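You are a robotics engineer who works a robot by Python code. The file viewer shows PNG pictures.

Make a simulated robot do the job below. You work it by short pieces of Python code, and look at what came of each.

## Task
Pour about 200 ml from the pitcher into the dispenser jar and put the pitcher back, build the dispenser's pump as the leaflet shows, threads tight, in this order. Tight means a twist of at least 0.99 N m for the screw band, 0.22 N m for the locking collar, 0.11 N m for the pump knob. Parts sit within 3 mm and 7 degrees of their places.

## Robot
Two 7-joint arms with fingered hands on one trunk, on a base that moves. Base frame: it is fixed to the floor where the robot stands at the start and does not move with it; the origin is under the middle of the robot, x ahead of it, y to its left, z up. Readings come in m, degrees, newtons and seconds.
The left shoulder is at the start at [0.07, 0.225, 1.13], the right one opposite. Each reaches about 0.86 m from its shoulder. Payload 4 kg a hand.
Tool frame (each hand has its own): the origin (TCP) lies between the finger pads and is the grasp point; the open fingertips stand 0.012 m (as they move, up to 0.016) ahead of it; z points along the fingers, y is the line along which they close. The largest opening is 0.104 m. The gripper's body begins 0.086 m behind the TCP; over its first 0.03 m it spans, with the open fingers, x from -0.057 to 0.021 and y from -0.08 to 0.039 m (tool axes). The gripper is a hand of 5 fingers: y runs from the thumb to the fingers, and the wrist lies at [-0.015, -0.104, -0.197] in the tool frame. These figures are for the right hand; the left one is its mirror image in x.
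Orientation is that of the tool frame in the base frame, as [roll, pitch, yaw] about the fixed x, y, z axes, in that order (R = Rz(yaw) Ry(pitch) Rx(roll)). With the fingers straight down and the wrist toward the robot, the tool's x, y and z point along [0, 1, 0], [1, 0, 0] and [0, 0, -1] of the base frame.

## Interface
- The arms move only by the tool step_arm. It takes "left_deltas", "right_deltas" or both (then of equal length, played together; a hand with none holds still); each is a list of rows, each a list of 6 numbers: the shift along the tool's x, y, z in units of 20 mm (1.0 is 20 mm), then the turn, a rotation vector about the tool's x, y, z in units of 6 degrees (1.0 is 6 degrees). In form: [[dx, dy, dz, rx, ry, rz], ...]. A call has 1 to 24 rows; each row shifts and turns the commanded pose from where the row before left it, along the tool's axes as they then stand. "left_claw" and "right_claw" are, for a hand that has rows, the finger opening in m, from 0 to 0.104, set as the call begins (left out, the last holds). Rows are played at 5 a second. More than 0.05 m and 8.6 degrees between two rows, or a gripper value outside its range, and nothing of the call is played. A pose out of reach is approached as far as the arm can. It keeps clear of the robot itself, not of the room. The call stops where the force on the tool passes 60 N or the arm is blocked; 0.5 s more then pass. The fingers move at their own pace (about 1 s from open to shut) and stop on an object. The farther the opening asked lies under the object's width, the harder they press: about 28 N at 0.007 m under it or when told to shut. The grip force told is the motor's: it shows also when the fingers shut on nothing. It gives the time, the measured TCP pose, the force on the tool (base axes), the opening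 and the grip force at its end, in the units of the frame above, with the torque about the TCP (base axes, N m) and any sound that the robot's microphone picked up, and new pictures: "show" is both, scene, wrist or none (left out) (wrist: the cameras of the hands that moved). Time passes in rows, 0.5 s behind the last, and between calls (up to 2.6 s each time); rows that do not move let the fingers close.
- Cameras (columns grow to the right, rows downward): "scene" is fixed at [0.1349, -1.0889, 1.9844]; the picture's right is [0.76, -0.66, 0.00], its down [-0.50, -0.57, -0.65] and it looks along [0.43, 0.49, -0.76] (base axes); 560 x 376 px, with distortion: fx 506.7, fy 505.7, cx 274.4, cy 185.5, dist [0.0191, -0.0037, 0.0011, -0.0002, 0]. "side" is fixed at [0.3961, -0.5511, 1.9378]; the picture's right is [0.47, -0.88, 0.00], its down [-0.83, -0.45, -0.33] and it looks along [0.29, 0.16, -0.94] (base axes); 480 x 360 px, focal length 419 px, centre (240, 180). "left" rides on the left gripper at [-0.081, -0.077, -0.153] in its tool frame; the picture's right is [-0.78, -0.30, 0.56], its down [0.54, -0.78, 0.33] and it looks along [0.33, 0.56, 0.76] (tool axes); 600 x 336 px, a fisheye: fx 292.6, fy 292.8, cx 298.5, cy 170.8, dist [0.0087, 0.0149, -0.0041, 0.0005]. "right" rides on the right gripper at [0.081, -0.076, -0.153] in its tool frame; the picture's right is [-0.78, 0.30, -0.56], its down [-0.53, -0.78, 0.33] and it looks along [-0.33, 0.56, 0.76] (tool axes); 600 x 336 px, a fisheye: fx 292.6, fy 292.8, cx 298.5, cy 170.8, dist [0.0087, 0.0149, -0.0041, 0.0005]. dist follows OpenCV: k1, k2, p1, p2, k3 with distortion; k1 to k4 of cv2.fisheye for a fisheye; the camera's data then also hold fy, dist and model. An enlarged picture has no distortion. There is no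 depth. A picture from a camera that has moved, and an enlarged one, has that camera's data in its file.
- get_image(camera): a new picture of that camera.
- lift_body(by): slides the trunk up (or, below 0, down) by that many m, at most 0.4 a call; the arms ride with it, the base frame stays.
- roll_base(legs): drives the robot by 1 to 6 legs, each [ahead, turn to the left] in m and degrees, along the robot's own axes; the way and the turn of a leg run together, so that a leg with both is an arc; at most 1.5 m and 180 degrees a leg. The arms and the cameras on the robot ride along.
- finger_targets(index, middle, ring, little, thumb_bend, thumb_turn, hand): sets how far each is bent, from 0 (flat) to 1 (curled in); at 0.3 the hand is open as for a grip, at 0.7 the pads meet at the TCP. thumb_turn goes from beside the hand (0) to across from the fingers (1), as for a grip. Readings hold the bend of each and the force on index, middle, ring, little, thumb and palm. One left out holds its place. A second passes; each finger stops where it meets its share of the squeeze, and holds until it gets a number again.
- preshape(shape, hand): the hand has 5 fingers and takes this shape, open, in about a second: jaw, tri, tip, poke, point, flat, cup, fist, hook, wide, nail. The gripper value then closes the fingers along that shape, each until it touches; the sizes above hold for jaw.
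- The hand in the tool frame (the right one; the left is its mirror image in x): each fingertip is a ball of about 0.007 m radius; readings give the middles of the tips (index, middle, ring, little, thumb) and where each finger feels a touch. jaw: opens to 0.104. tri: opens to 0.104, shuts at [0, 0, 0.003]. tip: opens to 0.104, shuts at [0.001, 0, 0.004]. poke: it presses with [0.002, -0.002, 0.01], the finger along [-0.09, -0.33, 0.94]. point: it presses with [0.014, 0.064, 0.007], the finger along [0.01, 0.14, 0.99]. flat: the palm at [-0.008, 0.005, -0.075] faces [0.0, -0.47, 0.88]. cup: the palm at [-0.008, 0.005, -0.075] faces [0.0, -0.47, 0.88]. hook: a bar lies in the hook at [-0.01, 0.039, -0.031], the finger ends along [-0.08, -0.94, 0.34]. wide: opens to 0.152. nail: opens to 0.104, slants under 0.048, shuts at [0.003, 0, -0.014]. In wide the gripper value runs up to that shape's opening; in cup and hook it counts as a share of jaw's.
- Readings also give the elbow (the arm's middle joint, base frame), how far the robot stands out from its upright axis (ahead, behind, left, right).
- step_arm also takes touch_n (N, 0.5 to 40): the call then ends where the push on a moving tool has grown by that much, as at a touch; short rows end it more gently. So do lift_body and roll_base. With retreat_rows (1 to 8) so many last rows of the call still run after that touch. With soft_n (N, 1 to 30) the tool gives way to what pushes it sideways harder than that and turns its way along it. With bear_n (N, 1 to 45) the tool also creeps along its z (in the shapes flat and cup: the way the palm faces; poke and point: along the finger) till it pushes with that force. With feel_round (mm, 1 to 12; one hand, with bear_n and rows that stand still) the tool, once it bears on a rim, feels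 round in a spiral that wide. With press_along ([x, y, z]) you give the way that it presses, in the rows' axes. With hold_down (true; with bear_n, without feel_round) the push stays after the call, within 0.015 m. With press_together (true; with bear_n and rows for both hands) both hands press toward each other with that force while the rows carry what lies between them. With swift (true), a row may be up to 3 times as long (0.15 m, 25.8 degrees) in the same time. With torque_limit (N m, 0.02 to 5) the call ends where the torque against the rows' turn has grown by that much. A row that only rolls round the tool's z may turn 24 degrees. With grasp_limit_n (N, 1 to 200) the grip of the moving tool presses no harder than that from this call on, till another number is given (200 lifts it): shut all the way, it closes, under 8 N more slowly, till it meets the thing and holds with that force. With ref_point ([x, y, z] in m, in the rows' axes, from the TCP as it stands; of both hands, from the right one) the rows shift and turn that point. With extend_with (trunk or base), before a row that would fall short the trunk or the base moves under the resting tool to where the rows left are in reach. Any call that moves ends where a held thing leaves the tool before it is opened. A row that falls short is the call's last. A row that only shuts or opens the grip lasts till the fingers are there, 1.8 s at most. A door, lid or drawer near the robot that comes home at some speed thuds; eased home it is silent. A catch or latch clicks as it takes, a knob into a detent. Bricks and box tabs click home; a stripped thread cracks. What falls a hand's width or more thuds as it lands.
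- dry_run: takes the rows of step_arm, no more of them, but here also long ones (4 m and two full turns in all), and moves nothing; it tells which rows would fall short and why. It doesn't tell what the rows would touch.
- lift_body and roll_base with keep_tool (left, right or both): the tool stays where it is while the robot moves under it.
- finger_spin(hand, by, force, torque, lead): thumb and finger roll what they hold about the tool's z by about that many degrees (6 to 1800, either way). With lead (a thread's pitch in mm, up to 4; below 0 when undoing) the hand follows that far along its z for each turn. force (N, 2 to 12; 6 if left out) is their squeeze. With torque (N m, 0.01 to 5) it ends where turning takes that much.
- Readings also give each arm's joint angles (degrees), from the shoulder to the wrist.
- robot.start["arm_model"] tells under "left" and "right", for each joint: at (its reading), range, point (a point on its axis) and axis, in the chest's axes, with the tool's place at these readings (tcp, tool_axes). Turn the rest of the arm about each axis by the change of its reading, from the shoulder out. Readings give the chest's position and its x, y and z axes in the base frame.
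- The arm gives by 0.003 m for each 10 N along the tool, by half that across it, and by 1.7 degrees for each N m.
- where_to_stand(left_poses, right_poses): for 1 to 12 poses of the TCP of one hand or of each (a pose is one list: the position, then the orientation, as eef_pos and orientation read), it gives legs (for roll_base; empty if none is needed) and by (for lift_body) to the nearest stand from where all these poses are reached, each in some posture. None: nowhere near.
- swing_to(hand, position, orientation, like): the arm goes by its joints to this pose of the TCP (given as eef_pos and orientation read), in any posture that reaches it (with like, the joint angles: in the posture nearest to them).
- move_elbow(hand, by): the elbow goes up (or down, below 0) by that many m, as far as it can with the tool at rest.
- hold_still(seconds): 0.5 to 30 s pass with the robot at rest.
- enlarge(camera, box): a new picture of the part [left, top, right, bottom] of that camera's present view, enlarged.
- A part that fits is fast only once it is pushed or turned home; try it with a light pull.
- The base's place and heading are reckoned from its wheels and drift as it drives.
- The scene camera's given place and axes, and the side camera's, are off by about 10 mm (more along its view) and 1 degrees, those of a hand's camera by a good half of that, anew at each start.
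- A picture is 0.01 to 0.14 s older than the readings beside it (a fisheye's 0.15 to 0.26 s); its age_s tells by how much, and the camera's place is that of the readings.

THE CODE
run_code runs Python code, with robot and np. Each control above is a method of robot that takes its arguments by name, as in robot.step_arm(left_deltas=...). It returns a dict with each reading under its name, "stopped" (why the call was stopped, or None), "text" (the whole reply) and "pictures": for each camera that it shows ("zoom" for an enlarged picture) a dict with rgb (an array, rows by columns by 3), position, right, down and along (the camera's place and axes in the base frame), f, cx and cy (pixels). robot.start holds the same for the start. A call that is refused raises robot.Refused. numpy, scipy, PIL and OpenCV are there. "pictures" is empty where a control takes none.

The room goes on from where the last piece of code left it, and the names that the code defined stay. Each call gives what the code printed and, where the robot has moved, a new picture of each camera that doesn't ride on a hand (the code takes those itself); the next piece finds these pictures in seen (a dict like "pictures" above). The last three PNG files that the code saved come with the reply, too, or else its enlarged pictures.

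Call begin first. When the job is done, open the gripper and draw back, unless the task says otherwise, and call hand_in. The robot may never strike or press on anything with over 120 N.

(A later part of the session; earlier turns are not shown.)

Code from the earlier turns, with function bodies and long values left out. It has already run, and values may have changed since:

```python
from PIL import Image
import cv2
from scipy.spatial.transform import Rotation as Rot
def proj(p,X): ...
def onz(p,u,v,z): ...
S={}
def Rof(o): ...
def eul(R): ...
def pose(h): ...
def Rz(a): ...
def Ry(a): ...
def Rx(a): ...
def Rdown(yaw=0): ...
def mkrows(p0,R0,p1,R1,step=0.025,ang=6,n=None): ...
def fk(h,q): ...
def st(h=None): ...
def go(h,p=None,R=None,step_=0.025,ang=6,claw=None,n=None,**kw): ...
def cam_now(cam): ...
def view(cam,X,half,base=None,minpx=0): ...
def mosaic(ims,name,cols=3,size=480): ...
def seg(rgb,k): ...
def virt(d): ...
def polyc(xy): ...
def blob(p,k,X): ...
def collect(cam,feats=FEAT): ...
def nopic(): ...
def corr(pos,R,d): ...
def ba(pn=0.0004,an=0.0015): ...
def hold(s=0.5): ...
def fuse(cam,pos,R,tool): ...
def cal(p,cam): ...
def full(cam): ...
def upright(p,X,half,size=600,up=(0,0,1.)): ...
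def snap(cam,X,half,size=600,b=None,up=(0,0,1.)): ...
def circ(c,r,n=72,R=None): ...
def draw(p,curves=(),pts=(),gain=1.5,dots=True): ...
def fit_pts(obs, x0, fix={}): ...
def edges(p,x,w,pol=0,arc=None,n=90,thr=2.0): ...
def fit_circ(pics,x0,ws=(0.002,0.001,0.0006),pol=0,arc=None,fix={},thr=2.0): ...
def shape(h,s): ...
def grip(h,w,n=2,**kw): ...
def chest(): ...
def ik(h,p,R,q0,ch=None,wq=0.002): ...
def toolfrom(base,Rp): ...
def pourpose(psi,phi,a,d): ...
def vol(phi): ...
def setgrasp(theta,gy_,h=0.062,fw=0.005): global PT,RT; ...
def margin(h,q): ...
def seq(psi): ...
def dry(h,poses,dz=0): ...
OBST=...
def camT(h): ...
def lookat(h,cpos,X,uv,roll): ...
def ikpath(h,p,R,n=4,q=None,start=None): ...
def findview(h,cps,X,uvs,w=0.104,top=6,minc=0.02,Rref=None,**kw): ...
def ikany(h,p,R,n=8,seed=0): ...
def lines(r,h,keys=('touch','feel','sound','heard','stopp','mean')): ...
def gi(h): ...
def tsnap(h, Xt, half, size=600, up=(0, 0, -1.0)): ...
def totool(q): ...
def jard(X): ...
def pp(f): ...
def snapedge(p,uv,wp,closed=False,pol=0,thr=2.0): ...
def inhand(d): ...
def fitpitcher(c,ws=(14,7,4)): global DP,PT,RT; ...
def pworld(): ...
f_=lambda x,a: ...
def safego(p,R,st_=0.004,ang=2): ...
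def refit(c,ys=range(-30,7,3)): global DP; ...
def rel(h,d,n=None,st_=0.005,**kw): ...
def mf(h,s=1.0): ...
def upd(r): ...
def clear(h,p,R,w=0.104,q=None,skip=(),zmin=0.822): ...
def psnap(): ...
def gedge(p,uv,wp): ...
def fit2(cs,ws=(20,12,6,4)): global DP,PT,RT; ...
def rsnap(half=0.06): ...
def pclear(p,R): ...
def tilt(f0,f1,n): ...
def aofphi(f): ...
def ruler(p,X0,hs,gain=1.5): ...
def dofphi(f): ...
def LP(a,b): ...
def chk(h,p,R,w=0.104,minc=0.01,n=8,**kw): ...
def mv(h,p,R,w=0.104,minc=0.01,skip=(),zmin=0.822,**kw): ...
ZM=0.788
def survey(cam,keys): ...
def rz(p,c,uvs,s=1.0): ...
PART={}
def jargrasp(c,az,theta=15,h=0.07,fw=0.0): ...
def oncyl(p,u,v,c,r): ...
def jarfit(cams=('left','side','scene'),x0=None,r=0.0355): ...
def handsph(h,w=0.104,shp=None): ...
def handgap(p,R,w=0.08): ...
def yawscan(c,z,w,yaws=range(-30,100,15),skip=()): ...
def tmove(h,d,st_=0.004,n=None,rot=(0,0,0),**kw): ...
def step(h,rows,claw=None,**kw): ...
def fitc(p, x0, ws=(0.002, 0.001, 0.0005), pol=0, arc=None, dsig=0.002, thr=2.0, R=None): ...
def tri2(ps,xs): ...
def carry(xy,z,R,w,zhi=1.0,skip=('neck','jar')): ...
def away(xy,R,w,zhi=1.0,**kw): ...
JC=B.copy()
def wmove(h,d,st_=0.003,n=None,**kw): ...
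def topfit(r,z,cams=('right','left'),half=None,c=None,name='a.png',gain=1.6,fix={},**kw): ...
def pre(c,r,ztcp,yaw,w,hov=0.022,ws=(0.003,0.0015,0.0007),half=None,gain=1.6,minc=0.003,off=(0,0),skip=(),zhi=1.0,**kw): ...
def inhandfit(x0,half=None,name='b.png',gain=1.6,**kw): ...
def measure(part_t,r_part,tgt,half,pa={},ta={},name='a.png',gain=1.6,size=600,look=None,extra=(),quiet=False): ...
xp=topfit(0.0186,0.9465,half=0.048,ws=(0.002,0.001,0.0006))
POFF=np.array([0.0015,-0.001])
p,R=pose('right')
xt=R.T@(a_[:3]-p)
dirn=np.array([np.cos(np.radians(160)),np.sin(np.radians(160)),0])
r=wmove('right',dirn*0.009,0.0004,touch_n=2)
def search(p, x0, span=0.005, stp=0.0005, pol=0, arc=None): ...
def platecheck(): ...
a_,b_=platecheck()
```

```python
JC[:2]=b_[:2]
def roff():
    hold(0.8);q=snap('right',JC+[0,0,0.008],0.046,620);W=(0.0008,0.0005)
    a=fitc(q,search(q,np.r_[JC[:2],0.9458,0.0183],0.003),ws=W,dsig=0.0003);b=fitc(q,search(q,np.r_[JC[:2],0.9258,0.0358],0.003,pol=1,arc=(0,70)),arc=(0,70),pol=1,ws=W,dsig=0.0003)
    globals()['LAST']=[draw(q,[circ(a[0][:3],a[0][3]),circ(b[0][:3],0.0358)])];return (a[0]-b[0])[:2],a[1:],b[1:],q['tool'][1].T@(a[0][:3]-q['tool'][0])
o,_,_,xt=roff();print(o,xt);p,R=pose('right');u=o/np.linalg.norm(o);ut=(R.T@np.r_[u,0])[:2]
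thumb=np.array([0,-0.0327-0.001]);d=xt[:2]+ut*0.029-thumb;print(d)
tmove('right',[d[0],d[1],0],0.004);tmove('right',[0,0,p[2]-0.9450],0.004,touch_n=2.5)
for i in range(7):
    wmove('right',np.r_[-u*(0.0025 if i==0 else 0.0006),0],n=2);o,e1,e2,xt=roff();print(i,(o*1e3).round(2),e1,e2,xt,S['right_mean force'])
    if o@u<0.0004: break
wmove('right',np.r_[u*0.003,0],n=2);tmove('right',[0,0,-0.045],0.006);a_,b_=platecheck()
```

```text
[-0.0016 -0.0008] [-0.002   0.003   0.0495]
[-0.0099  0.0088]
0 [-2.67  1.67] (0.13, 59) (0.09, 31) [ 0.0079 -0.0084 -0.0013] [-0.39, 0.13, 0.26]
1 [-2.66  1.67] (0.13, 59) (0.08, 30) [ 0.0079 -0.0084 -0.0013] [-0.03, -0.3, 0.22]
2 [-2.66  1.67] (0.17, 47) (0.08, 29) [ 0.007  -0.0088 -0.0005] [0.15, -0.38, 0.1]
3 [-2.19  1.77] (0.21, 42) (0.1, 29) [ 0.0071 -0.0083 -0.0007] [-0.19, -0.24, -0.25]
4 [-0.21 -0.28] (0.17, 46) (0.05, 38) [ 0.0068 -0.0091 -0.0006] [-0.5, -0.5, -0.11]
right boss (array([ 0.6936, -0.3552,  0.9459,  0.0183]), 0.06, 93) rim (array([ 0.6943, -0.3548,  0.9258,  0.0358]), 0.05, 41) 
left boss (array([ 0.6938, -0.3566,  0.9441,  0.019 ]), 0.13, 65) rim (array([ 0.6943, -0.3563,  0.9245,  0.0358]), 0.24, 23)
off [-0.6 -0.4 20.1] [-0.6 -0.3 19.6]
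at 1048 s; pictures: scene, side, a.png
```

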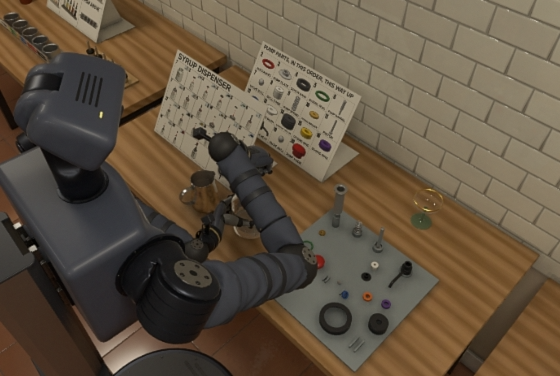

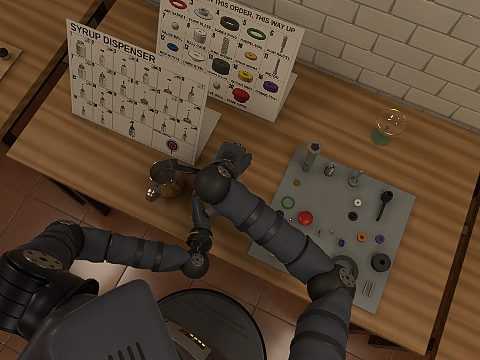

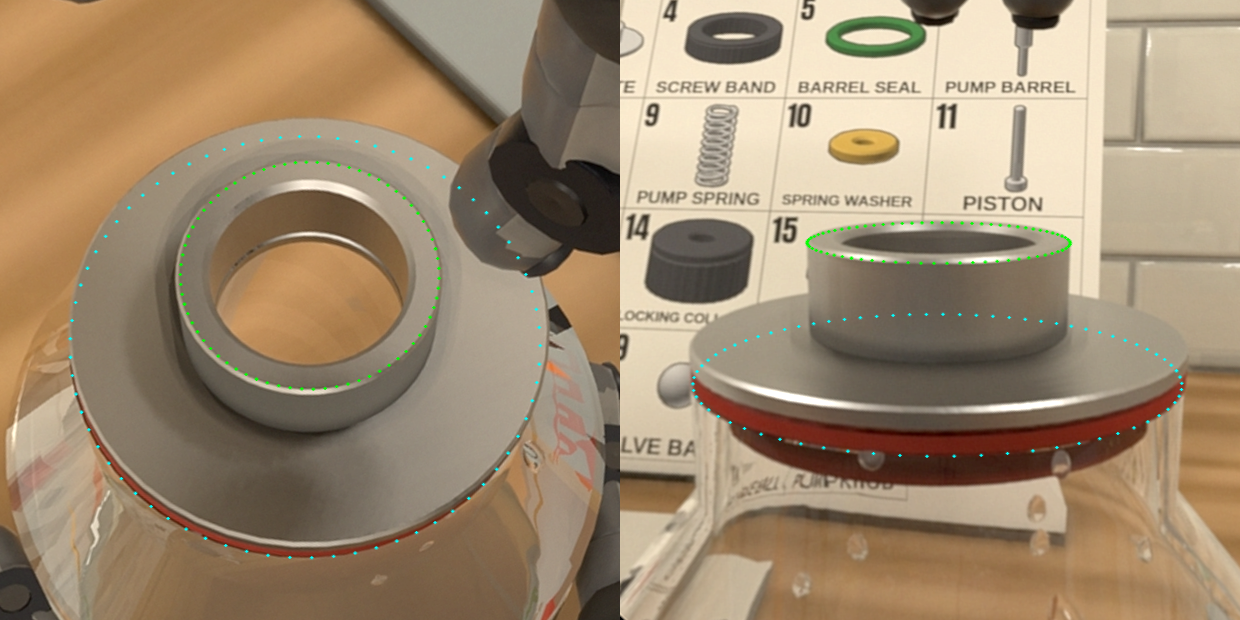

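```python
JC[:2]=b_[:2];PL=a_.copy();OBST.update(jar=(JC[0],JC[1],0.052,0.90),neck=(JC[0],JC[1],0.037,0.946));OBST.pop('band');OBST['blue']=(0.729,-0.70,0.014,0.803)
g=PART['band'];yawscan(g,ZM+0.013,0.097)
d=pre(np.r_[g[:2],ZM+0.0194],0.0409,ZM+0.0135,-10,0.098,hov=0.025,half=0.06,gain=2.2);print(d)
assert np.hypot(*d[:2])<0.004
tmove('right',[d[0],d[1],0.004]);r=tmove('right',[0,0,d[2]-0.004],0.002,touch_n=2);print(S['right_eef_pos'])
grip('right',0.06,3,grasp_limit_n=12);gi('right');print(mf('right'));tmove('right',[0,0,-0.025],0.004);print(mf('right',2));gi('right')
xh=inhandfit(np.array([0,-0.001,-0.006,0.0409]),half=0.058,gain=2.2)
```

```text
[(-30, 0.016, 'collar'), (-15, 0.021, 'blue'), (0, 0.008, 'blue'), (15, 0.0, 'blue'), (30, 0.001, 'blue'), (45, 0.002, 'blue'), (60, 0.013, 'blue'), (75, 0.028, 'blue'), (90, 0.026, 'blue')]
every row is in reach (0.016, 'blue')
seen [ 0.6601 -0.7349  0.8076] 0.04 62 in tool [-0.0003 -0.0004  0.0205]
[-0.0003  0.0006  0.0266]
[0.6604, -0.7351, 0.8002]
w 0.0786 gf 11.5 ff [5.4, 4.3, 0.0, 0.0, 10.0, 0.0] touch [[0.0063, 0.0399, 0.004], [-0.009, 0.04, 0.0033], None, None, [-0.0003, -0.0399, 0.0033]]
[ 0.13 -0.23 -0.07]
[-0.32 -0.1  -0.3 ]
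w 0.0785 gf 12.3 ff [5.5, 4.4, 0.1, 0.0, 10.0, 0.0] touch [[0.0069, 0.0404, 0.0047], [-0.0091, 0.0397, 0.0042], None, None, [0.0002, -0.0398, 0.0032]]
in hand [-0.0009  0.0006 -0.005   0.0409] 0.08 55
at 1068 s; pictures: scene, side, a.png, b.png
```

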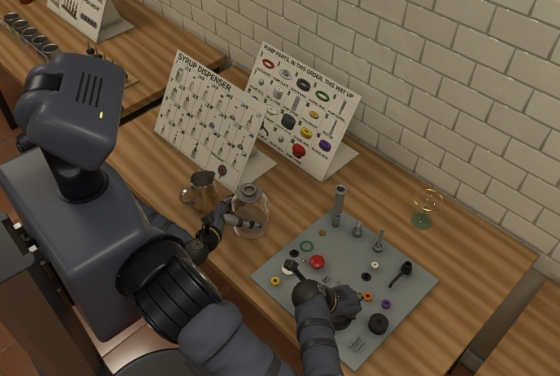

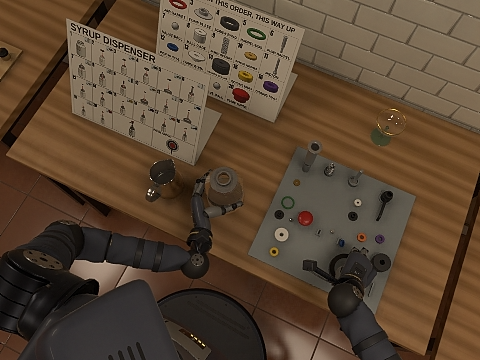

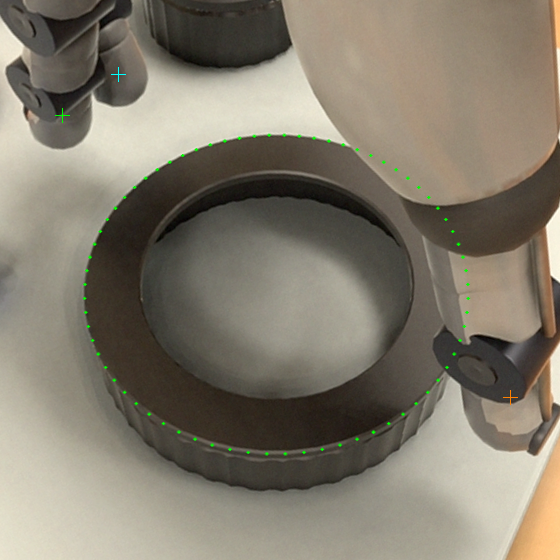

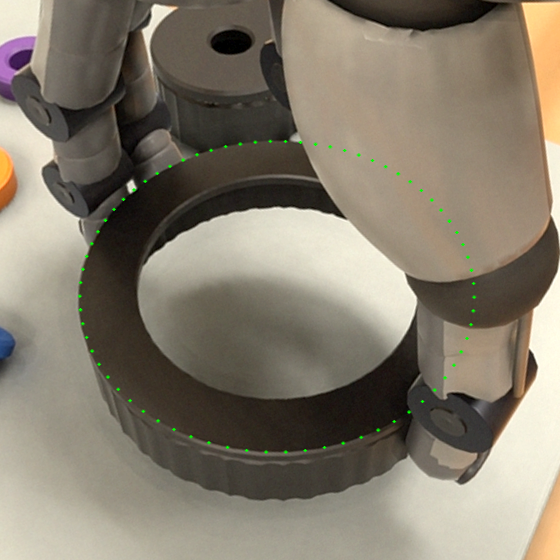

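```python
grip('left',0.085,3,grasp_limit_n=200);gi('left')
R=Rdown(80);print(dry('right',[(np.r_[JC[:2],1.0],R),(np.r_[JC[:2],0.93],R),(np.r_[JC[:2],0.93],Rdown(100)),(np.r_[JC[:2],0.93],Rdown(30)),(np.r_[JC[:2],0.93],Rdown(-30))])[:150],[handgap(np.r_[JC[:2],0.928],Rdown(y),0.1) for y in range(-30,110,20)])
carry(JC-R@xh[:3],0.985,R,0.083);gi('right');gi('left');hold(1)
s_=snap('left',JC+[0,0,0.008],0.046,600);a=fitc(s_,search(s_,np.r_[JC[:2],0.9445,0.019],0.004),dsig=0.0005);print(a)
q=snap('right',JC+[0,0,0.025],0.06,600);b=fitc(q,search(q,np.r_[JC[:2],0.9458,0.0183],0.005),ws=(0.001,0.0006),dsig=0.0003);print(b)
mosaic([draw(q,[circ(b[0][:3],b[0][3])]),draw(s_,[circ(a[0][:3],a[0][3])])],'a.png',2,600)
```

```text
w 0.0975 gf 27.8 ff [31.9, 11.1, 3.8, 0.0, 45.4, 0.0] touch [[-0.0081, 0.0482, -0.0217], [0.0111, 0.0517, 0.0042], [0.0262, 0.0498, 0.003], None, [-0.0021, -0.0489, -0.0226]]
every row is in reach
right fingertips at the last pose, as now bent (base frame): [[0.738, -0.369, 0.927], [0.729, -0.385, 0.927], [0.678, -0.374, 0. [np.float64(0.028), np.float64(0.027), np.float64(0.027), np.float64(0.032), np.float64(0.036), np.float64(0.042), np.float64(0.036)]
w 0.076 gf 11.7 ff [5.6, 4.4, 0.1, 0.1, 9.9, 0.0] touch [[0.0074, 0.0397, 0.0048], [-0.0081, 0.0401, 0.0043], None, None, [0.0008, -0.0398, 0.0036]]
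w 0.0975 gf 28.9 ff [30.2, 11.3, 4.0, 0.0, 45.5, 0.0] touch [[-0.0074, 0.0488, -0.0222], [0.0108, 0.0507, 0.0039], [0.0269, 0.0501, 0.0017], None, [-0.002, -0.0495, -0.0225]]
(array([ 0.6943, -0.3576,  0.9443,  0.019 ]), 0.26, 38)
(array([ 0.6941, -0.3571,  0.946 ,  0.0183]), 0.1, 46)
at 1079 s; pictures: scene, side, a.png
```

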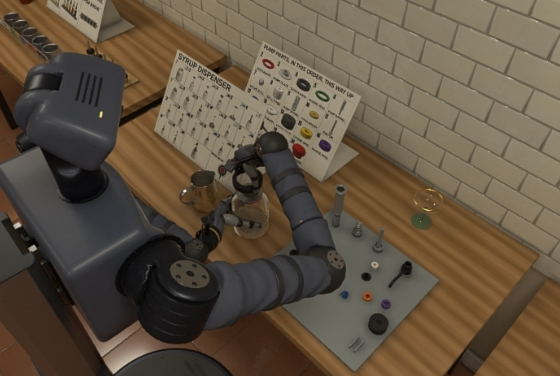

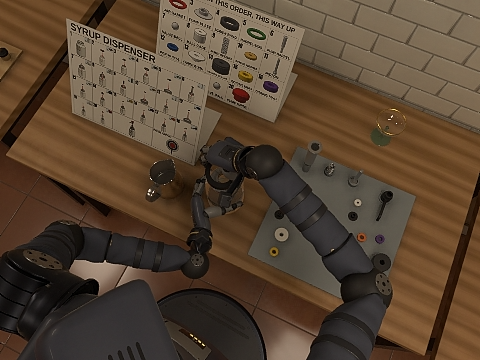

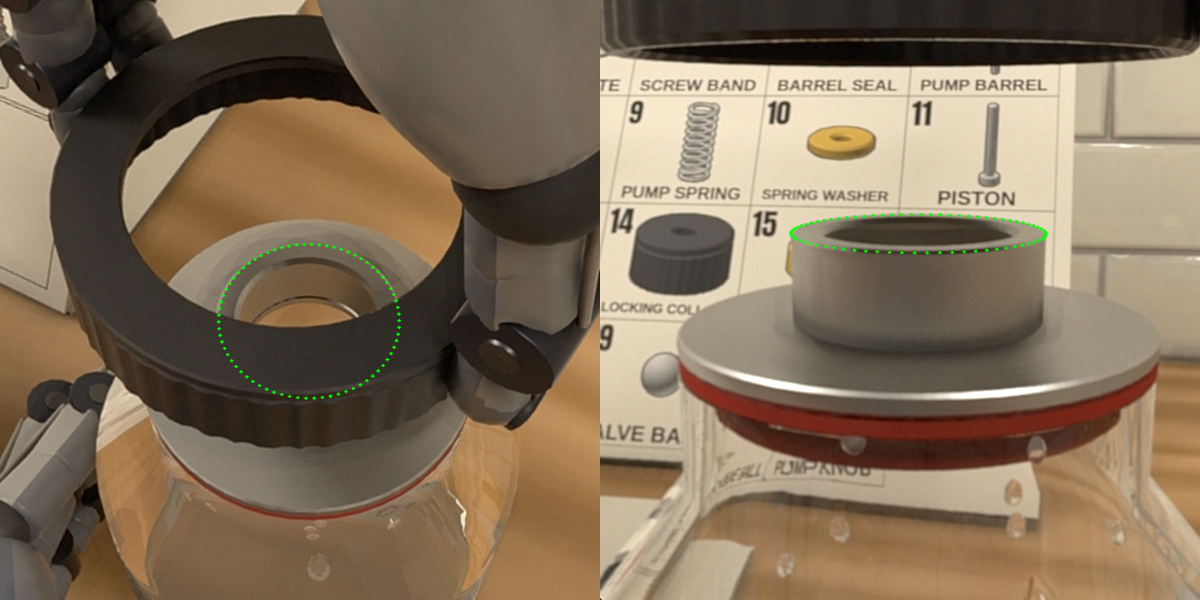

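```python
PL[:2]=b[0][:2];p,R=pose('right');go('right',np.r_[(PL[:3]-R@xh[:3])[:2],0.951],R,0.004,touch_n=2.5)
TA={'right':dict(r=0.0183,dz=0.0005,ws=(0.0012,0.0006)),'left':dict(r=0.0358,dz=-0.0195,arc=(0,100),ws=(0.0012,0.0006))};PA={'right':dict(ws=(0.0015,0.0006)),'left':dict(arc=(0,180),ws=(0.0015,0.0007))}
d,A,B=measure(xh[:3],0.0409,np.r_[PL[:2],0.9452,0.0185],0.056,ta=TA,pa=PA,gain=2.0,look=np.r_[PL[:2],0.943])
```

```text
right part [ 0.6938 -0.3591  0.9554] (0.08, 57) tgt [ 0.6941 -0.3578  0.9461] (0.07, 77) diff mm [-0.4 -1.4  9.3]
left part [ 0.6939 -0.3594  0.9549] (0.27, 30) tgt [ 0.6941 -0.3575  0.9448] (0.1, 28) diff mm [-0.2 -1.9 10.1]
part-target mm [-0.91 -1.9  10.23] gaps 0.4 0.1 part in tool [-0.001   0.0008 -0.0043] tgt [ 0.695  -0.3572  0.9447]
at 1082 s; pictures: scene, side, a.png
```

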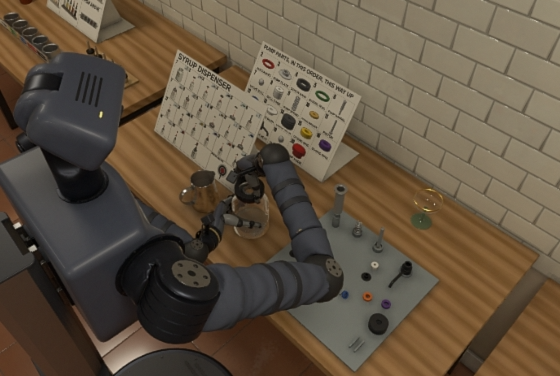

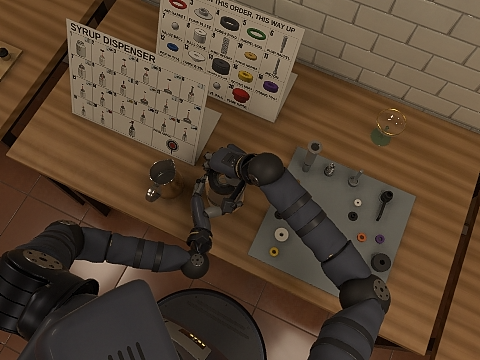

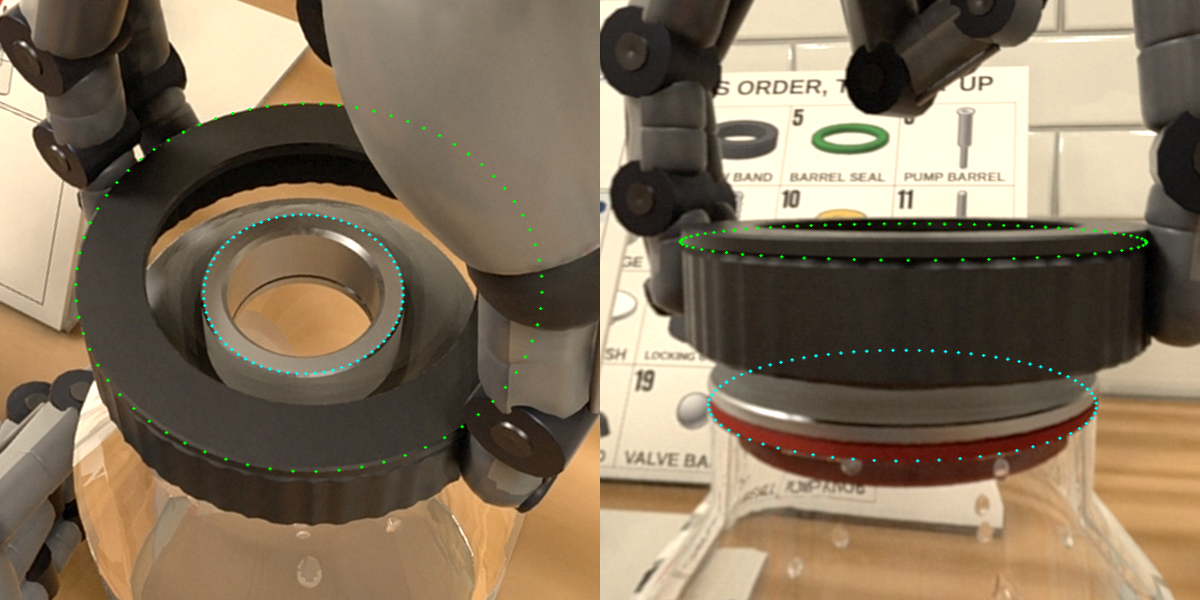

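```python
wmove('right',[0.001,0.0019,0],n=2);hold(0.9)
c=snap('left',np.r_[PL[:2],0.943],0.046,1100);print(c['position']);p,R=pose('right');X=p+R@xh[:3]
Image.fromarray(draw(c,[circ(X,0.0409),circ(X-[0,0,0.0194],0.0409)],gain=2.6)[250:850]).save('a.png');print(X)
```

```text
[ 0.5569 -0.3853  0.9652]
[ 0.6945 -0.3575  0.9555]
at 1083 s; pictures: scene, side, a.png
```

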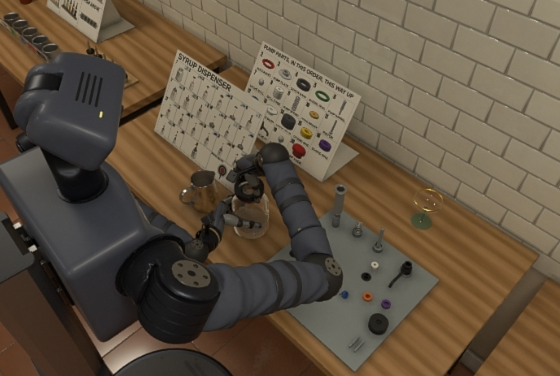

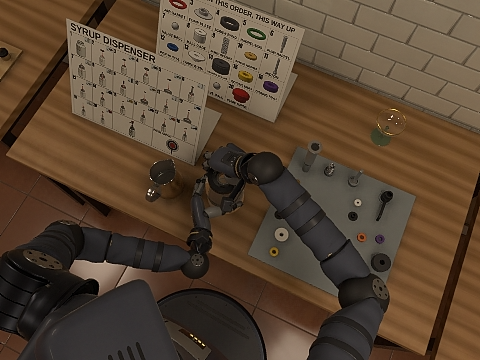

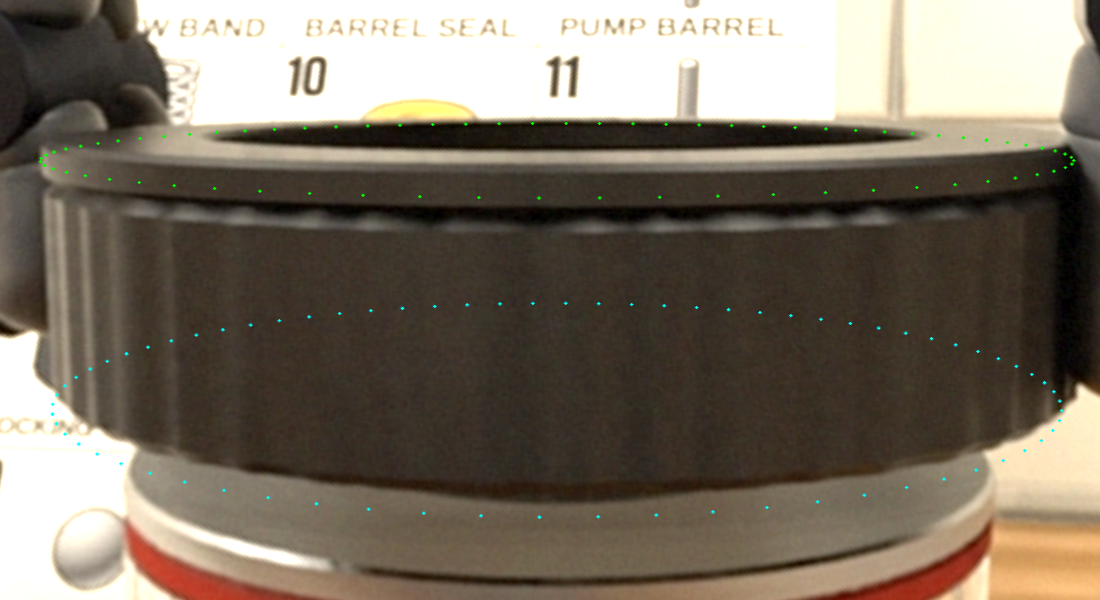

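```python
wmove('right',[0.0005,0,0],n=1);z0=pose('right')[0][2]
r=wmove('right',[0,0,-0.023],0.001,touch_n=3);print('sank',z0-S['right_eef_pos'][2],mf('right'),S['right_moment']);gi('right');gi('left')
print([l for l in S['text'].split('\n') if 'allow' in l])
hold(0.5);c=snap('left',np.r_[PL[:2],0.93],0.05,600);q=snap('right',np.r_[PL[:2],0.935],0.056,600);mosaic([draw(q,gain=2),draw(c,[circ([*PL[:2],0.9252],0.0358)],gain=2)],'a.png',2,600)
```

```text
STOP: stopped in row 19 (right hand): the force on the tool changed by as much as was asked
sank 0.014000000000000012 [-1.34  1.04  0.25] [0.08, -0.03, 0.03]
w 0.069 gf 12.4 ff [5.7, 5.7, 0.0, 0.0, 10.6, 0.1] touch [[0.0087, 0.0403, 0.0037], [-0.008, 0.0415, 0.004], None, None, [0.0005, -0.0387, 0.003]]
w 0.0975 gf 27.6 ff [26.2, 11.4, 4.7, 0.1, 43.2, 0.0] touch [[-0.008, 0.0466, -0.0223], [0.0117, 0.051, 0.0043], [0.0274, 0.0507, 0.0003], None, [-0.0022, -0.0488, -0.0217]]
[]
at 1090 s; pictures: scene, side, a.png
```

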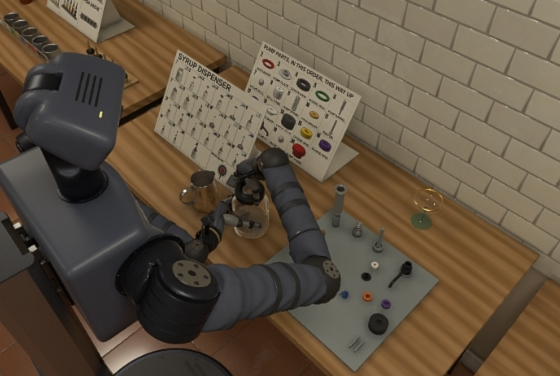

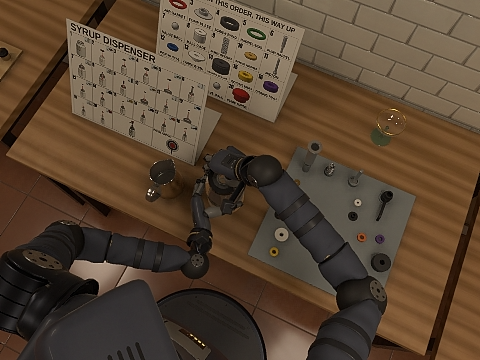

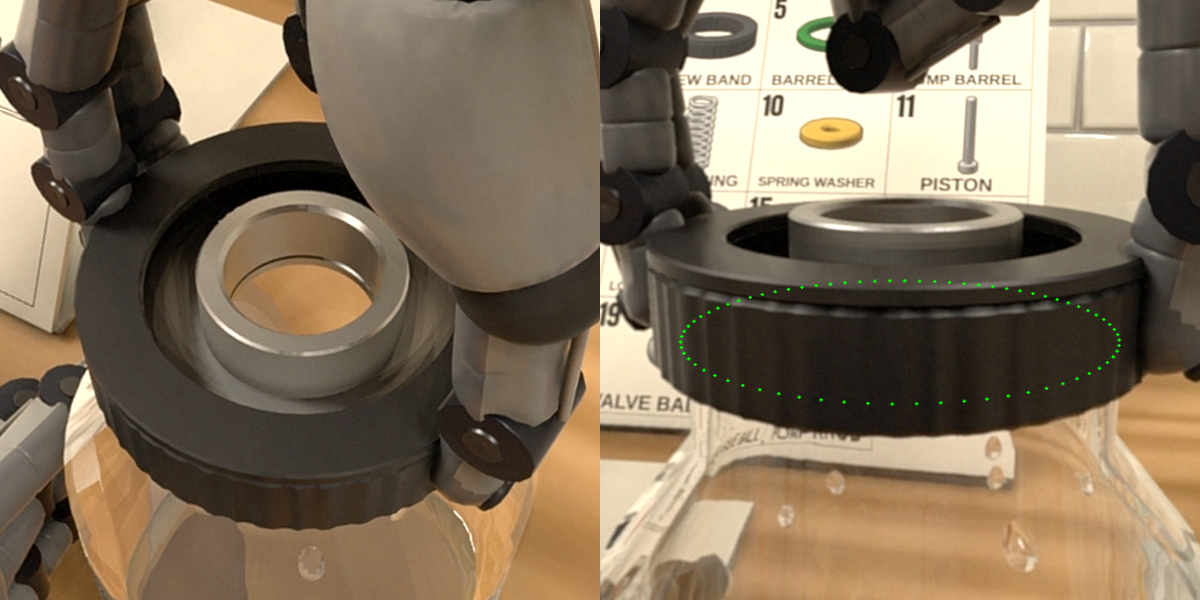

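```python
def yawnow(): R=pose('right')[1];return float(np.degrees(np.arctan2(R[1,1],R[0,1])))
def turn(deg,rate=6,ref=(-0.0003,0.0008,0),**kw):
    n=int(np.ceil(abs(deg)/rate));y0=yawnow();z0=S['right_eef_pos'][2]
    for i in range(0,n,24):
        r=step('right',[[0,0,0,0,0,deg/n/6]]*min(24,n-i),ref_point=list(ref),**kw)
        if r['stopped']: break
    print('turned %.1f sank %.1f'%(y0-yawnow(),(z0-S['right_eef_pos'][2])*1e3),S['right_eef_pos'],'F',S['right_wrist_force'],'M',S['right_moment'],'LM',S['left_moment'],'ff',S['right_finger forces']);return r
r=turn(96,6,bear_n=4,torque_limit=0.5);print([l for l in r['text'].split('\n') if not l.startswith(('left_','right_','chest','robot','stands','trunk'))])
hold(0.8);gi('right');gi('left')
c=snap('left',np.r_[PL[:2],0.93],0.05,600);q=snap('right',np.r_[PL[:2],0.935],0.056,600);mosaic([draw(q,gain=2),draw(c,[circ([*PL[:2],0.9252],0.0358)],gain=2)],'a.png',2,500)
```

```text
turned 95.8 sank 3.3 [0.6948, -0.3546, 0.9332] F [2.7, 3.9, 1.8] M [-0.02, -0.08, 0.05] LM [0.05, -0.15, -0.05] ff [6.0, 5.4, 0.0, 0.1, 9.9, 0.1]
['clock: 1094.2', "right joints allow a turn about the tool's z of: [0.0, -180.0]"]
w 0.0695 gf 12.3 ff [5.9, 5.5, 0.0, 0.0, 10.5, 0.0] touch [[0.0088, 0.0394, 0.004], [-0.0078, 0.0415, 0.0042], None, None, [0.0015, -0.039, 0.0029]]
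w 0.0972 gf 28.4 ff [26.8, 10.5, 4.3, 0.0, 45.2, 0.0] touch [[-0.0081, 0.047, -0.0205], [0.0114, 0.0503, 0.0042], [0.0279, 0.0487, 0.0017], None, [-0.0013, -0.0483, -0.022]]
at 1095 s; pictures: scene, side, a.png
```

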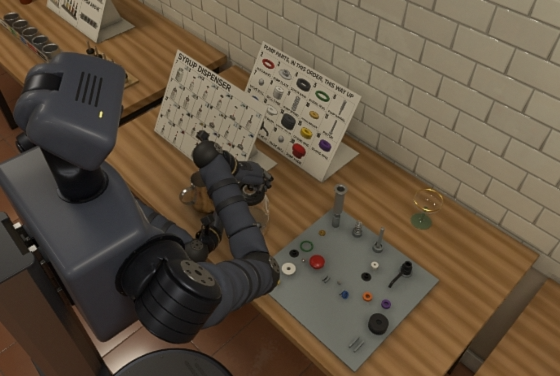

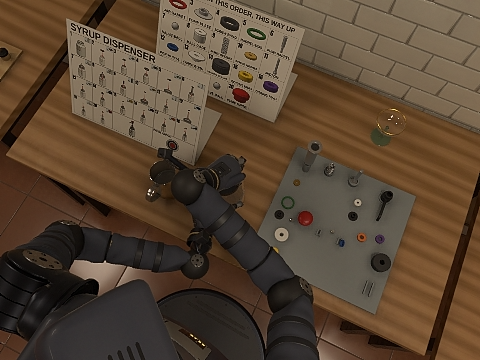

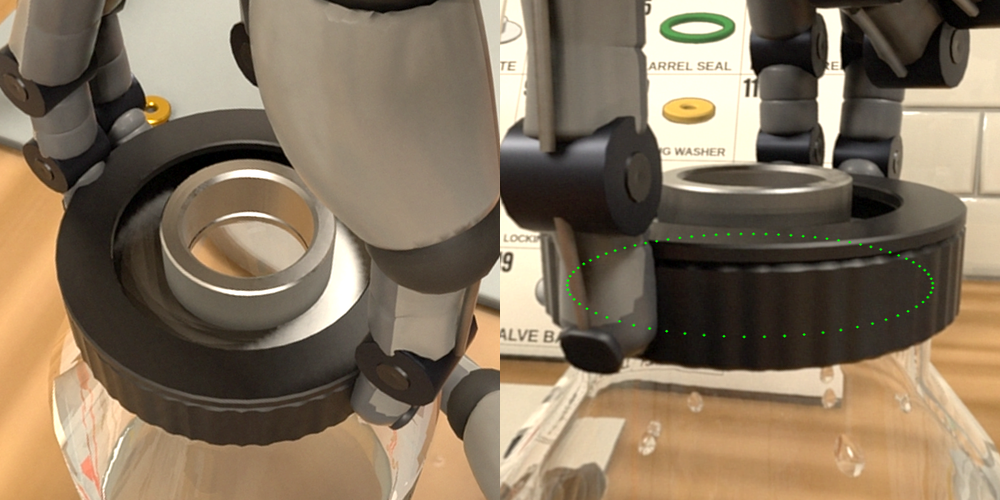

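```python
def bandc(r=0.0409,z=-0.005,half=0.058,**kw):
    hold(0.7);ct=totool(tsnap('right',[0,0,z],half,560));x=fitc(ct,search(ct,np.array([0,0,z,r]),0.003),ws=(0.001,0.0006),dsig=0.002,**kw);globals()['LAST']=[draw(ct,[circ(x[0][:3],r)],gain=2.2)];return x
def stroke(y1,deg,wopen,wshut,gl,r,zt,tl,bear=4,rate=7,half=0.058):
    grip('right',wopen,2);x=bandc(r,zt,half);p,R=pose('right');C=p+R@x[0][:3]
    R1=Rdown(y1);go('right',C-R1@np.array([0,0.0003,zt]),R1,0.01,8)
    grip('right',wshut,3,grasp_limit_n=gl);x=bandc(r,zt,half);print('centre',C,'in tool',x[0][:3],x[1:],'F',S['right_mean force'])
    return turn(deg,rate,ref=(x[0][0],x[0][1],0),bear_n=bear,torque_limit=tl)
for i in range(3):
    r=stroke(105,112,0.098,0.06,14,0.0409,-0.005,0.4)
    if r['stopped']: break
hold(0.8);gi('right');gi('left')
c=snap('left',np.r_[PL[:2],0.93],0.05,600);mosaic([LAST[0],draw(c,[circ([*PL[:2],0.9252],0.0358)],gain=2)],'a.png',2,500)
```

```text
centre [ 0.696  -0.3575  0.9386] in tool [-0.002   0.0029 -0.0071] (0.14, 40) F [0.48, 0.78, -0.11]
turned 112.0 sank 1.9 [0.6936, -0.3546, 0.9298] F [1.2, -0.8, 2.5] M [0.02, -0.07, 0.1] LM [0.03, -0.1, -0.09] ff [5.7, 6.9, 0.1, 0.0, 10.8, 0.1]
centre [ 0.6911 -0.3523  0.9332] in tool [-0.0034  0.0028 -0.0056] (0.35, 10) F [0.2, -5.26, 2.12]
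turned 111.4 sank 1.9 [0.6952, -0.3472, 0.9253] F [7.9, -7.7, 4.5] M [0.0, -0.15, 0.13] LM [-0.13, -0.09, -0.17] ff [7.8, 8.7, 0.1, 0.1, 7.3, 0.0]
centre [ 0.6924 -0.3533  0.9293] in tool [ 0.0005  0.0033 -0.005 ] (0.23, 13) F [0.11, -7.1, 2.97]
STOP: stopped in row 14 (right hand): the torque grew by the amount asked
turned 85.9 sank 7.9 [0.6895, -0.3441, 0.917] F [2.7, 1.8, 0.2] M [-0.28, 0.03, 0.18] LM [0.14, -0.15, -0.09] ff [0.0, 1.8, 0.0, 0.0, 0.0, 0.1]
w 0.0636 gf 13.7 ff [0.0, 2.6, 0.0, 0.0, 0.0, 0.0] touch [None, [-0.0107, 0.0345, 0.0049], None, None, None]
w 0.0977 gf 27.7 ff [27.7, 10.5, 5.0, 0.1, 47.2, 0.0] touch [[-0.0079, 0.0486, -0.0202], [0.01, 0.0504, 0.0057], [0.0267, 0.0509, 0.0013], None, [-0.0022, -0.0485, -0.0207]]
at 1140 s; pictures: scene, side, a.png
```

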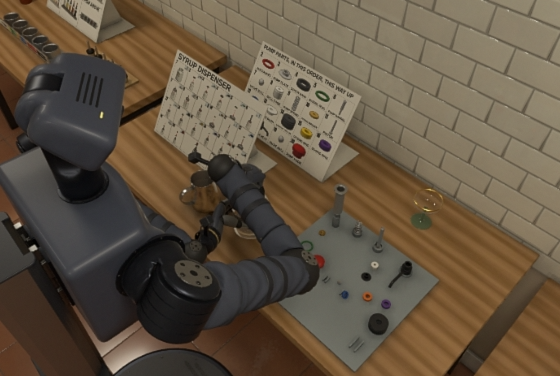

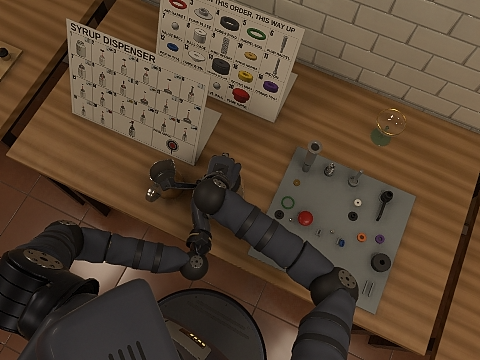

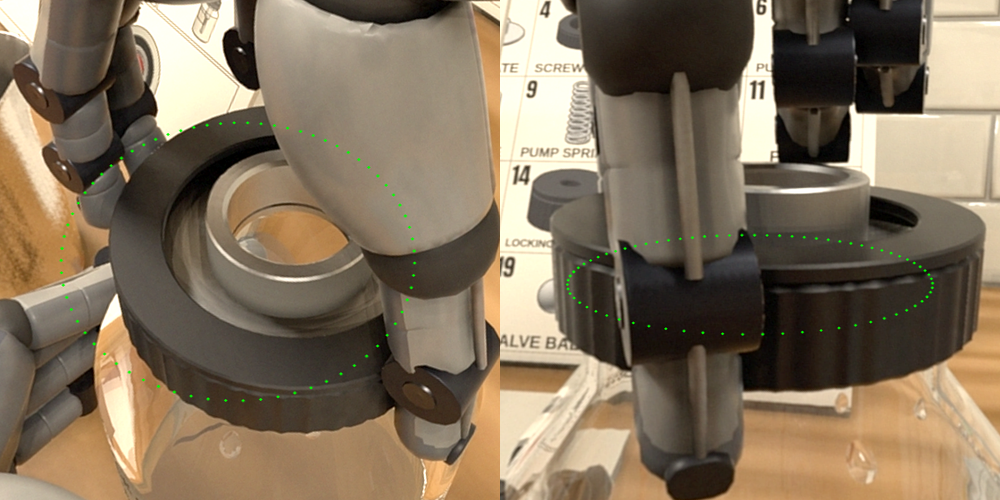

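```python
grip('right',0.102,3);gi('right');r=tmove('right',[0,0,-0.05],0.004,touch_n=3);go('right',np.r_[PL[:2],0.975],Rdown(60),0.01);hold(1)
def bandworld(zb,name='a.png'):
    q=snap('right',np.r_[PL[:2],0.94],0.058,600);c=snap('left',np.r_[PL[:2],0.935],0.052,600)
    a=fitc(q,search(q,np.r_[PL[:2],0.9458,0.0183],0.006),ws=(0.001,0.0005),dsig=0.0003)
    b=fitc(q,search(q,np.r_[a[0][:2],zb,0.0409],0.003),ws=(0.0012,0.0006),dsig=0.002)
    e=fitc(c,np.r_[a[0][:2],0.9447,0.019],ws=(0.002,0.001,0.0006),dsig=0.0003);f=fitc(c,np.r_[b[0][:2],zb-0.0005,0.041],ws=(0.002,0.001,0.0006),arc=(70,180),dsig=0.0003)
    print('R boss',a,'band',b,'\nL boss',e,'band',f,'\nband below boss top mm',round((e[0][2]-f[0][2])*1e3,1))
    mosaic([draw(q,[circ(a[0][:3],a[0][3]),circ(b[0][:3],b[0][3])],gain=2),draw(c,[circ(e[0][:3],e[0][3]),circ(f[0][:3],f[0][3])],gain=2)],name,2,600);return a[0],b[0]
a_,b_=bandworld(0.936);gi('left')
```

```text
w 0.0977 gf 0.1 ff [0.0, 0.0, 0.1, 0.0, 0.1, 0.0] touch None
R boss (array([ 0.6933, -0.3599,  0.946 ,  0.0183]), 0.18, 45) band (array([ 0.6944, -0.3586,  0.9377,  0.0409]), 0.04, 86) 
L boss (array([ 0.6933, -0.3599,  0.9446,  0.019 ]), 0.14, 70) band (array([ 0.6948, -0.3589,  0.9374,  0.041 ]), 0.06, 45) 
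band below boss top mm 7.2
w 0.0974 gf 27.7 ff [27.3, 10.9, 4.9, 0.0, 44.6, 0.0] touch [[-0.0062, 0.0481, -0.0205], [0.0109, 0.0508, 0.0048], [0.0273, 0.05, 0.001], None, [-0.0021, -0.0483, -0.0211]]
at 1148 s; pictures: scene, side, a.png
```

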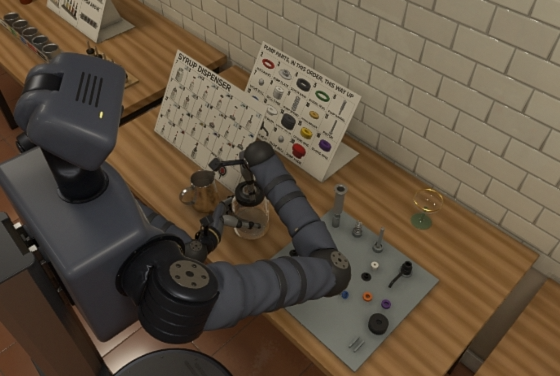

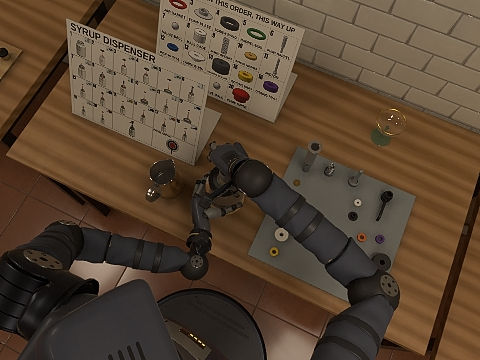

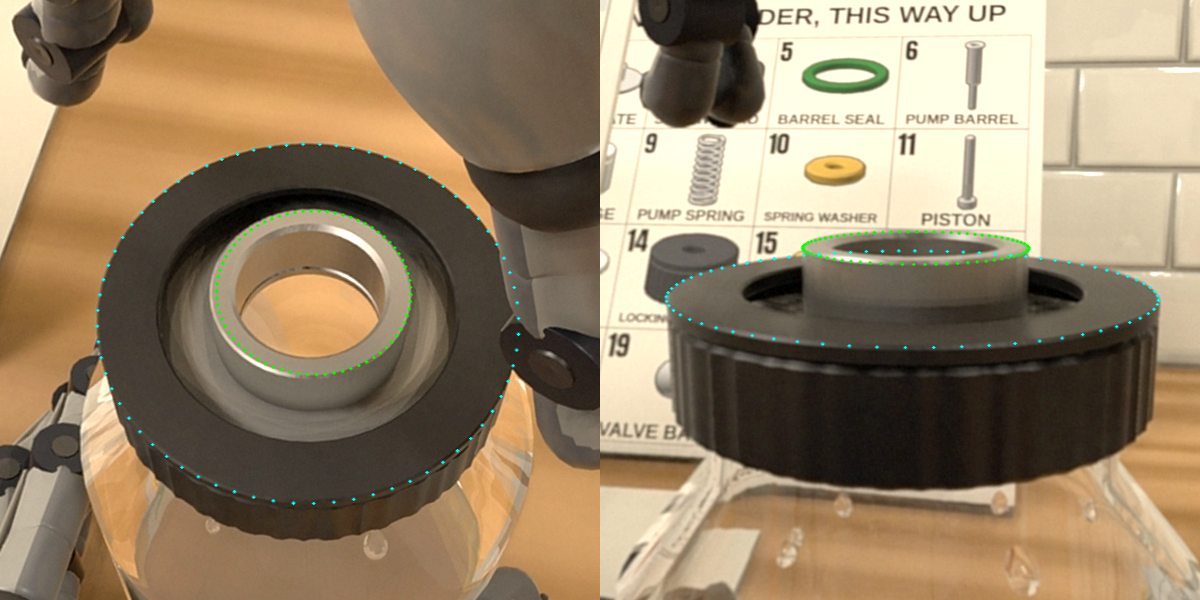

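```python
def turn(deg,rate=6,ref=(0,0.0004,0),pitch=0.0,**kw):
    n=int(np.ceil(abs(deg)/rate));y0=yawnow();z0=S['right_eef_pos'][2]
    for i in range(0,n,24):
        r=step('right',[[0,0,pitch*deg/360/n/0.02,0,0,deg/n/6]]*min(24,n-i),ref_point=list(map(float,ref)),**kw)
        if r['stopped']: break
    print('turned %.1f sank %.1f'%(y0-yawnow(),(z0-S['right_eef_pos'][2])*1e3),S['right_eef_pos'],'F',S['right_wrist_force'],'M',S['right_moment'],'LM',S['left_moment'],'ff',S['right_finger forces']);return r
def settle(p,R,tol=0.0008):
    go('right',p,R,0.008,8)
    for i in range(2):
        hold(0.6);b=full('right');e=np.array(p)-b['tool'][0];er=Rot.from_matrix(b['tool'][1].T@R).as_rotvec()
        if np.linalg.norm(e)<tol and np.degrees(np.linalg.norm(er))<0.35: break
        tmove('right',b['tool'][1].T@e*0.9,n=1,rot=np.degrees(er)*0.9)
def stroke(C,ztcp,y1,deg,wopen,wshut,gl,tl,pitch,rate=7):
    grip('right',wopen,2);R1=Rdown(y1);settle(np.r_[C[:2],ztcp]-R1@[0,0.0004,0],R1)
    grip('right',wshut,3,grasp_limit_n=gl);f=mf('right',0.6);print('gripped F',f,S['right_finger forces'])
    assert np.linalg.norm(f)<6
    return turn(deg,rate,pitch=pitch,torque_limit=tl)
BC=np.array([0.6946,-0.3587]);zb=0.9375
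go('right',np.r_[BC,0.96],Rdown(90),0.01,claw=0.1)
for i in range(2):
    y0=100;r=stroke(BC,zb-0.005,y0,105,0.1,0.06,14,0.35,0.0037);zb-=0.0037*(y0-yawnow())/360
    if r['stopped']: break
grip('right',0.1,2);go('right',np.r_[BC,0.975],pose('right')[1],0.008);go('right',np.r_[BC,0.975],Rdown(45),0.01);hold(1);PL[:2]=a_[:2];a_,b_=bandworld(zb)
```

```text
gripped F [ 0.17 -2.68 -0.2 ] [3.6, 7.2, 0.0, 0.0, 13.4, 0.1]
turned 104.8 sank 0.6 [0.694, -0.3587, 0.9318] F [-2.9, 1.4, 1.3] M [0.03, 0.05, 0.06] LM [-0.03, -0.1, -0.08] ff [4.2, 7.1, 0.0, 0.0, 13.5, 0.0]
gripped F [-0.13  1.61 -0.27] [6.6, 6.6, 0.0, 0.1, 12.4, 0.0]
turned 104.9 sank 1.4 [0.6945, -0.3598, 0.9302] F [1.0, 0.7, 0.0] M [0.02, 0.05, 0.11] LM [0.02, -0.14, -0.08] ff [6.9, 6.1, 0.1, 0.0, 12.3, 0.0]
R boss (array([ 0.6942, -0.36  ,  0.9458,  0.0183]), 0.2, 45) band (array([ 0.6954, -0.3589,  0.9353,  0.0409]), 0.04, 82) 
L boss (array([ 0.6943, -0.3606,  0.9445,  0.019 ]), 0.17, 65) band (array([ 0.6956, -0.3599,  0.9349,  0.041 ]), 0.07, 52) 
band below boss top mm 9.6
at 1178 s; pictures: scene, side, a.png
```

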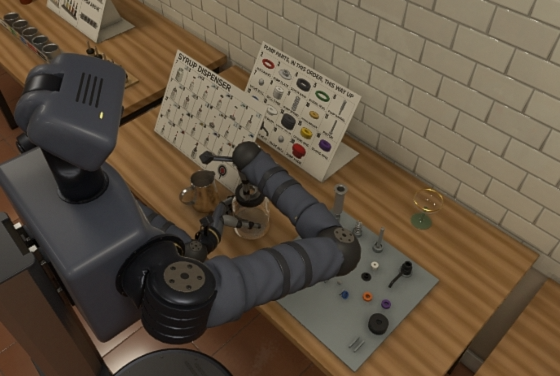

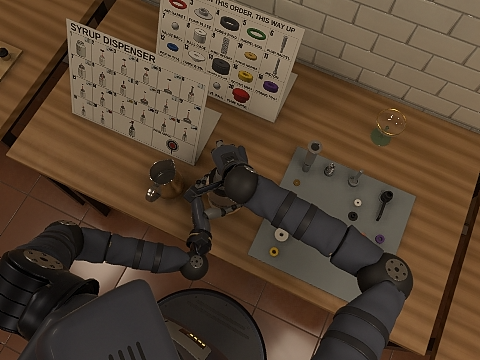

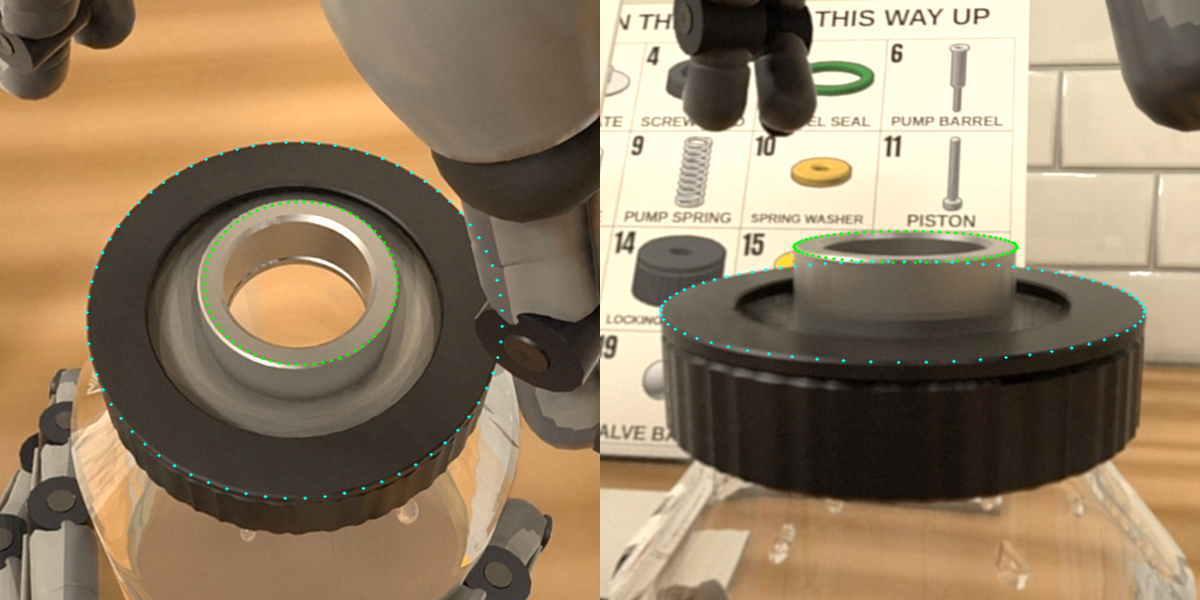

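```python
BC=b_[:2].copy();PL[:2]=a_[:2]
def poff():
    hold(0.8);q=snap('right',np.r_[BC,0.94],0.055,680)
    b=fitc(q,np.r_[BC,0.9353,0.0409],ws=(0.0015,0.0006),dsig=0.0003);a=fitc(q,search(q,np.r_[b[0][:2],0.9452,0.019],0.002,0.00025,arc=(0,180)),ws=(0.0005,0.0004),dsig=0.0003)
    globals()['LAST']=[draw(q,[circ(a[0][:3],a[0][3]),circ(b[0][:3],0.0409)],gain=2)];return (a[0]-b[0])[:2],a[1:],b[1:],a[0]
o,e1,e2,a0=poff();print(o,e1,e2);u=o/np.linalg.norm(o);ya=np.degrees(np.arctan2(-u[1],-u[0]));print(ya);assert -10<ya<100
R=Rdown(ya);go('right',np.r_[BC,0.97],R,0.01,claw=0.07);hold(0.5);th_=np.array(S['right_fingertips'][4]);print(th_)
P=np.r_[a0[:2]+u*0.0285,0]-R@np.r_[0,th_[1],0];settle(np.r_[P[:2],0.96],R);r=tmove('right',[0,0,0.0112],0.002,touch_n=2);ims=[]
for i in range(8):
    wmove('right',np.r_[-u*(0.0015 if i==0 else 0.0006),0],n=2);o,e1,e2,a0=poff();print(i,(o*1e3).round(2),e1,e2,S['right_mean force'])
    if o@u<0.0004 or np.linalg.norm(S['right_mean force'])>3: break
ims=LAST;wmove('right',np.r_[u*0.003,0],n=2);tmove('right',[0,0,-0.03],0.006);print(poff());mosaic(ims+LAST,'a.png',2,550)
```

```text
[-0.001  -0.0005] (0.03, 115) (0.03, 81)
26.065616841365372
[-0.0004 -0.043   0.0029]
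0 [-1.47  0.13] (0.03, 93) (0.2, 45) [-0.01, -0.08, -0.06]
1 [-0.97 -0.42] (0.05, 93) (0.05, 57) [0.29, -0.3, 0.32]
2 [-1.31 -0.18] (0.05, 88) (0.13, 53) [0.02, 0.1, -0.07]
3 [-1.26 -0.25] (0.04, 95) (0.1, 56) [-0.08, 0.3, 0.01]
4 [-1.26 -0.25] (0.03, 93) (0.11, 58) [0.11, 0.12, 0.09]
5 [-1.21  0.04] (0.07, 88) (0.14, 62) [-0.41, -0.26, -0.11]
6 [-0.99  0.17] (0.07, 88) (0.14, 64) [-0.25, -0.08, -0.06]
7 [0.48 0.85] (0.07, 85) (0.16, 60) [0.09, -0.06, -0.02]
(array([0.0008, 0.0004]), (0.03, 92), (0.03, 73), array([ 0.697 , -0.3578,  0.9453,  0.019 ]))
at 1199 s; pictures: scene, side, a.png
```

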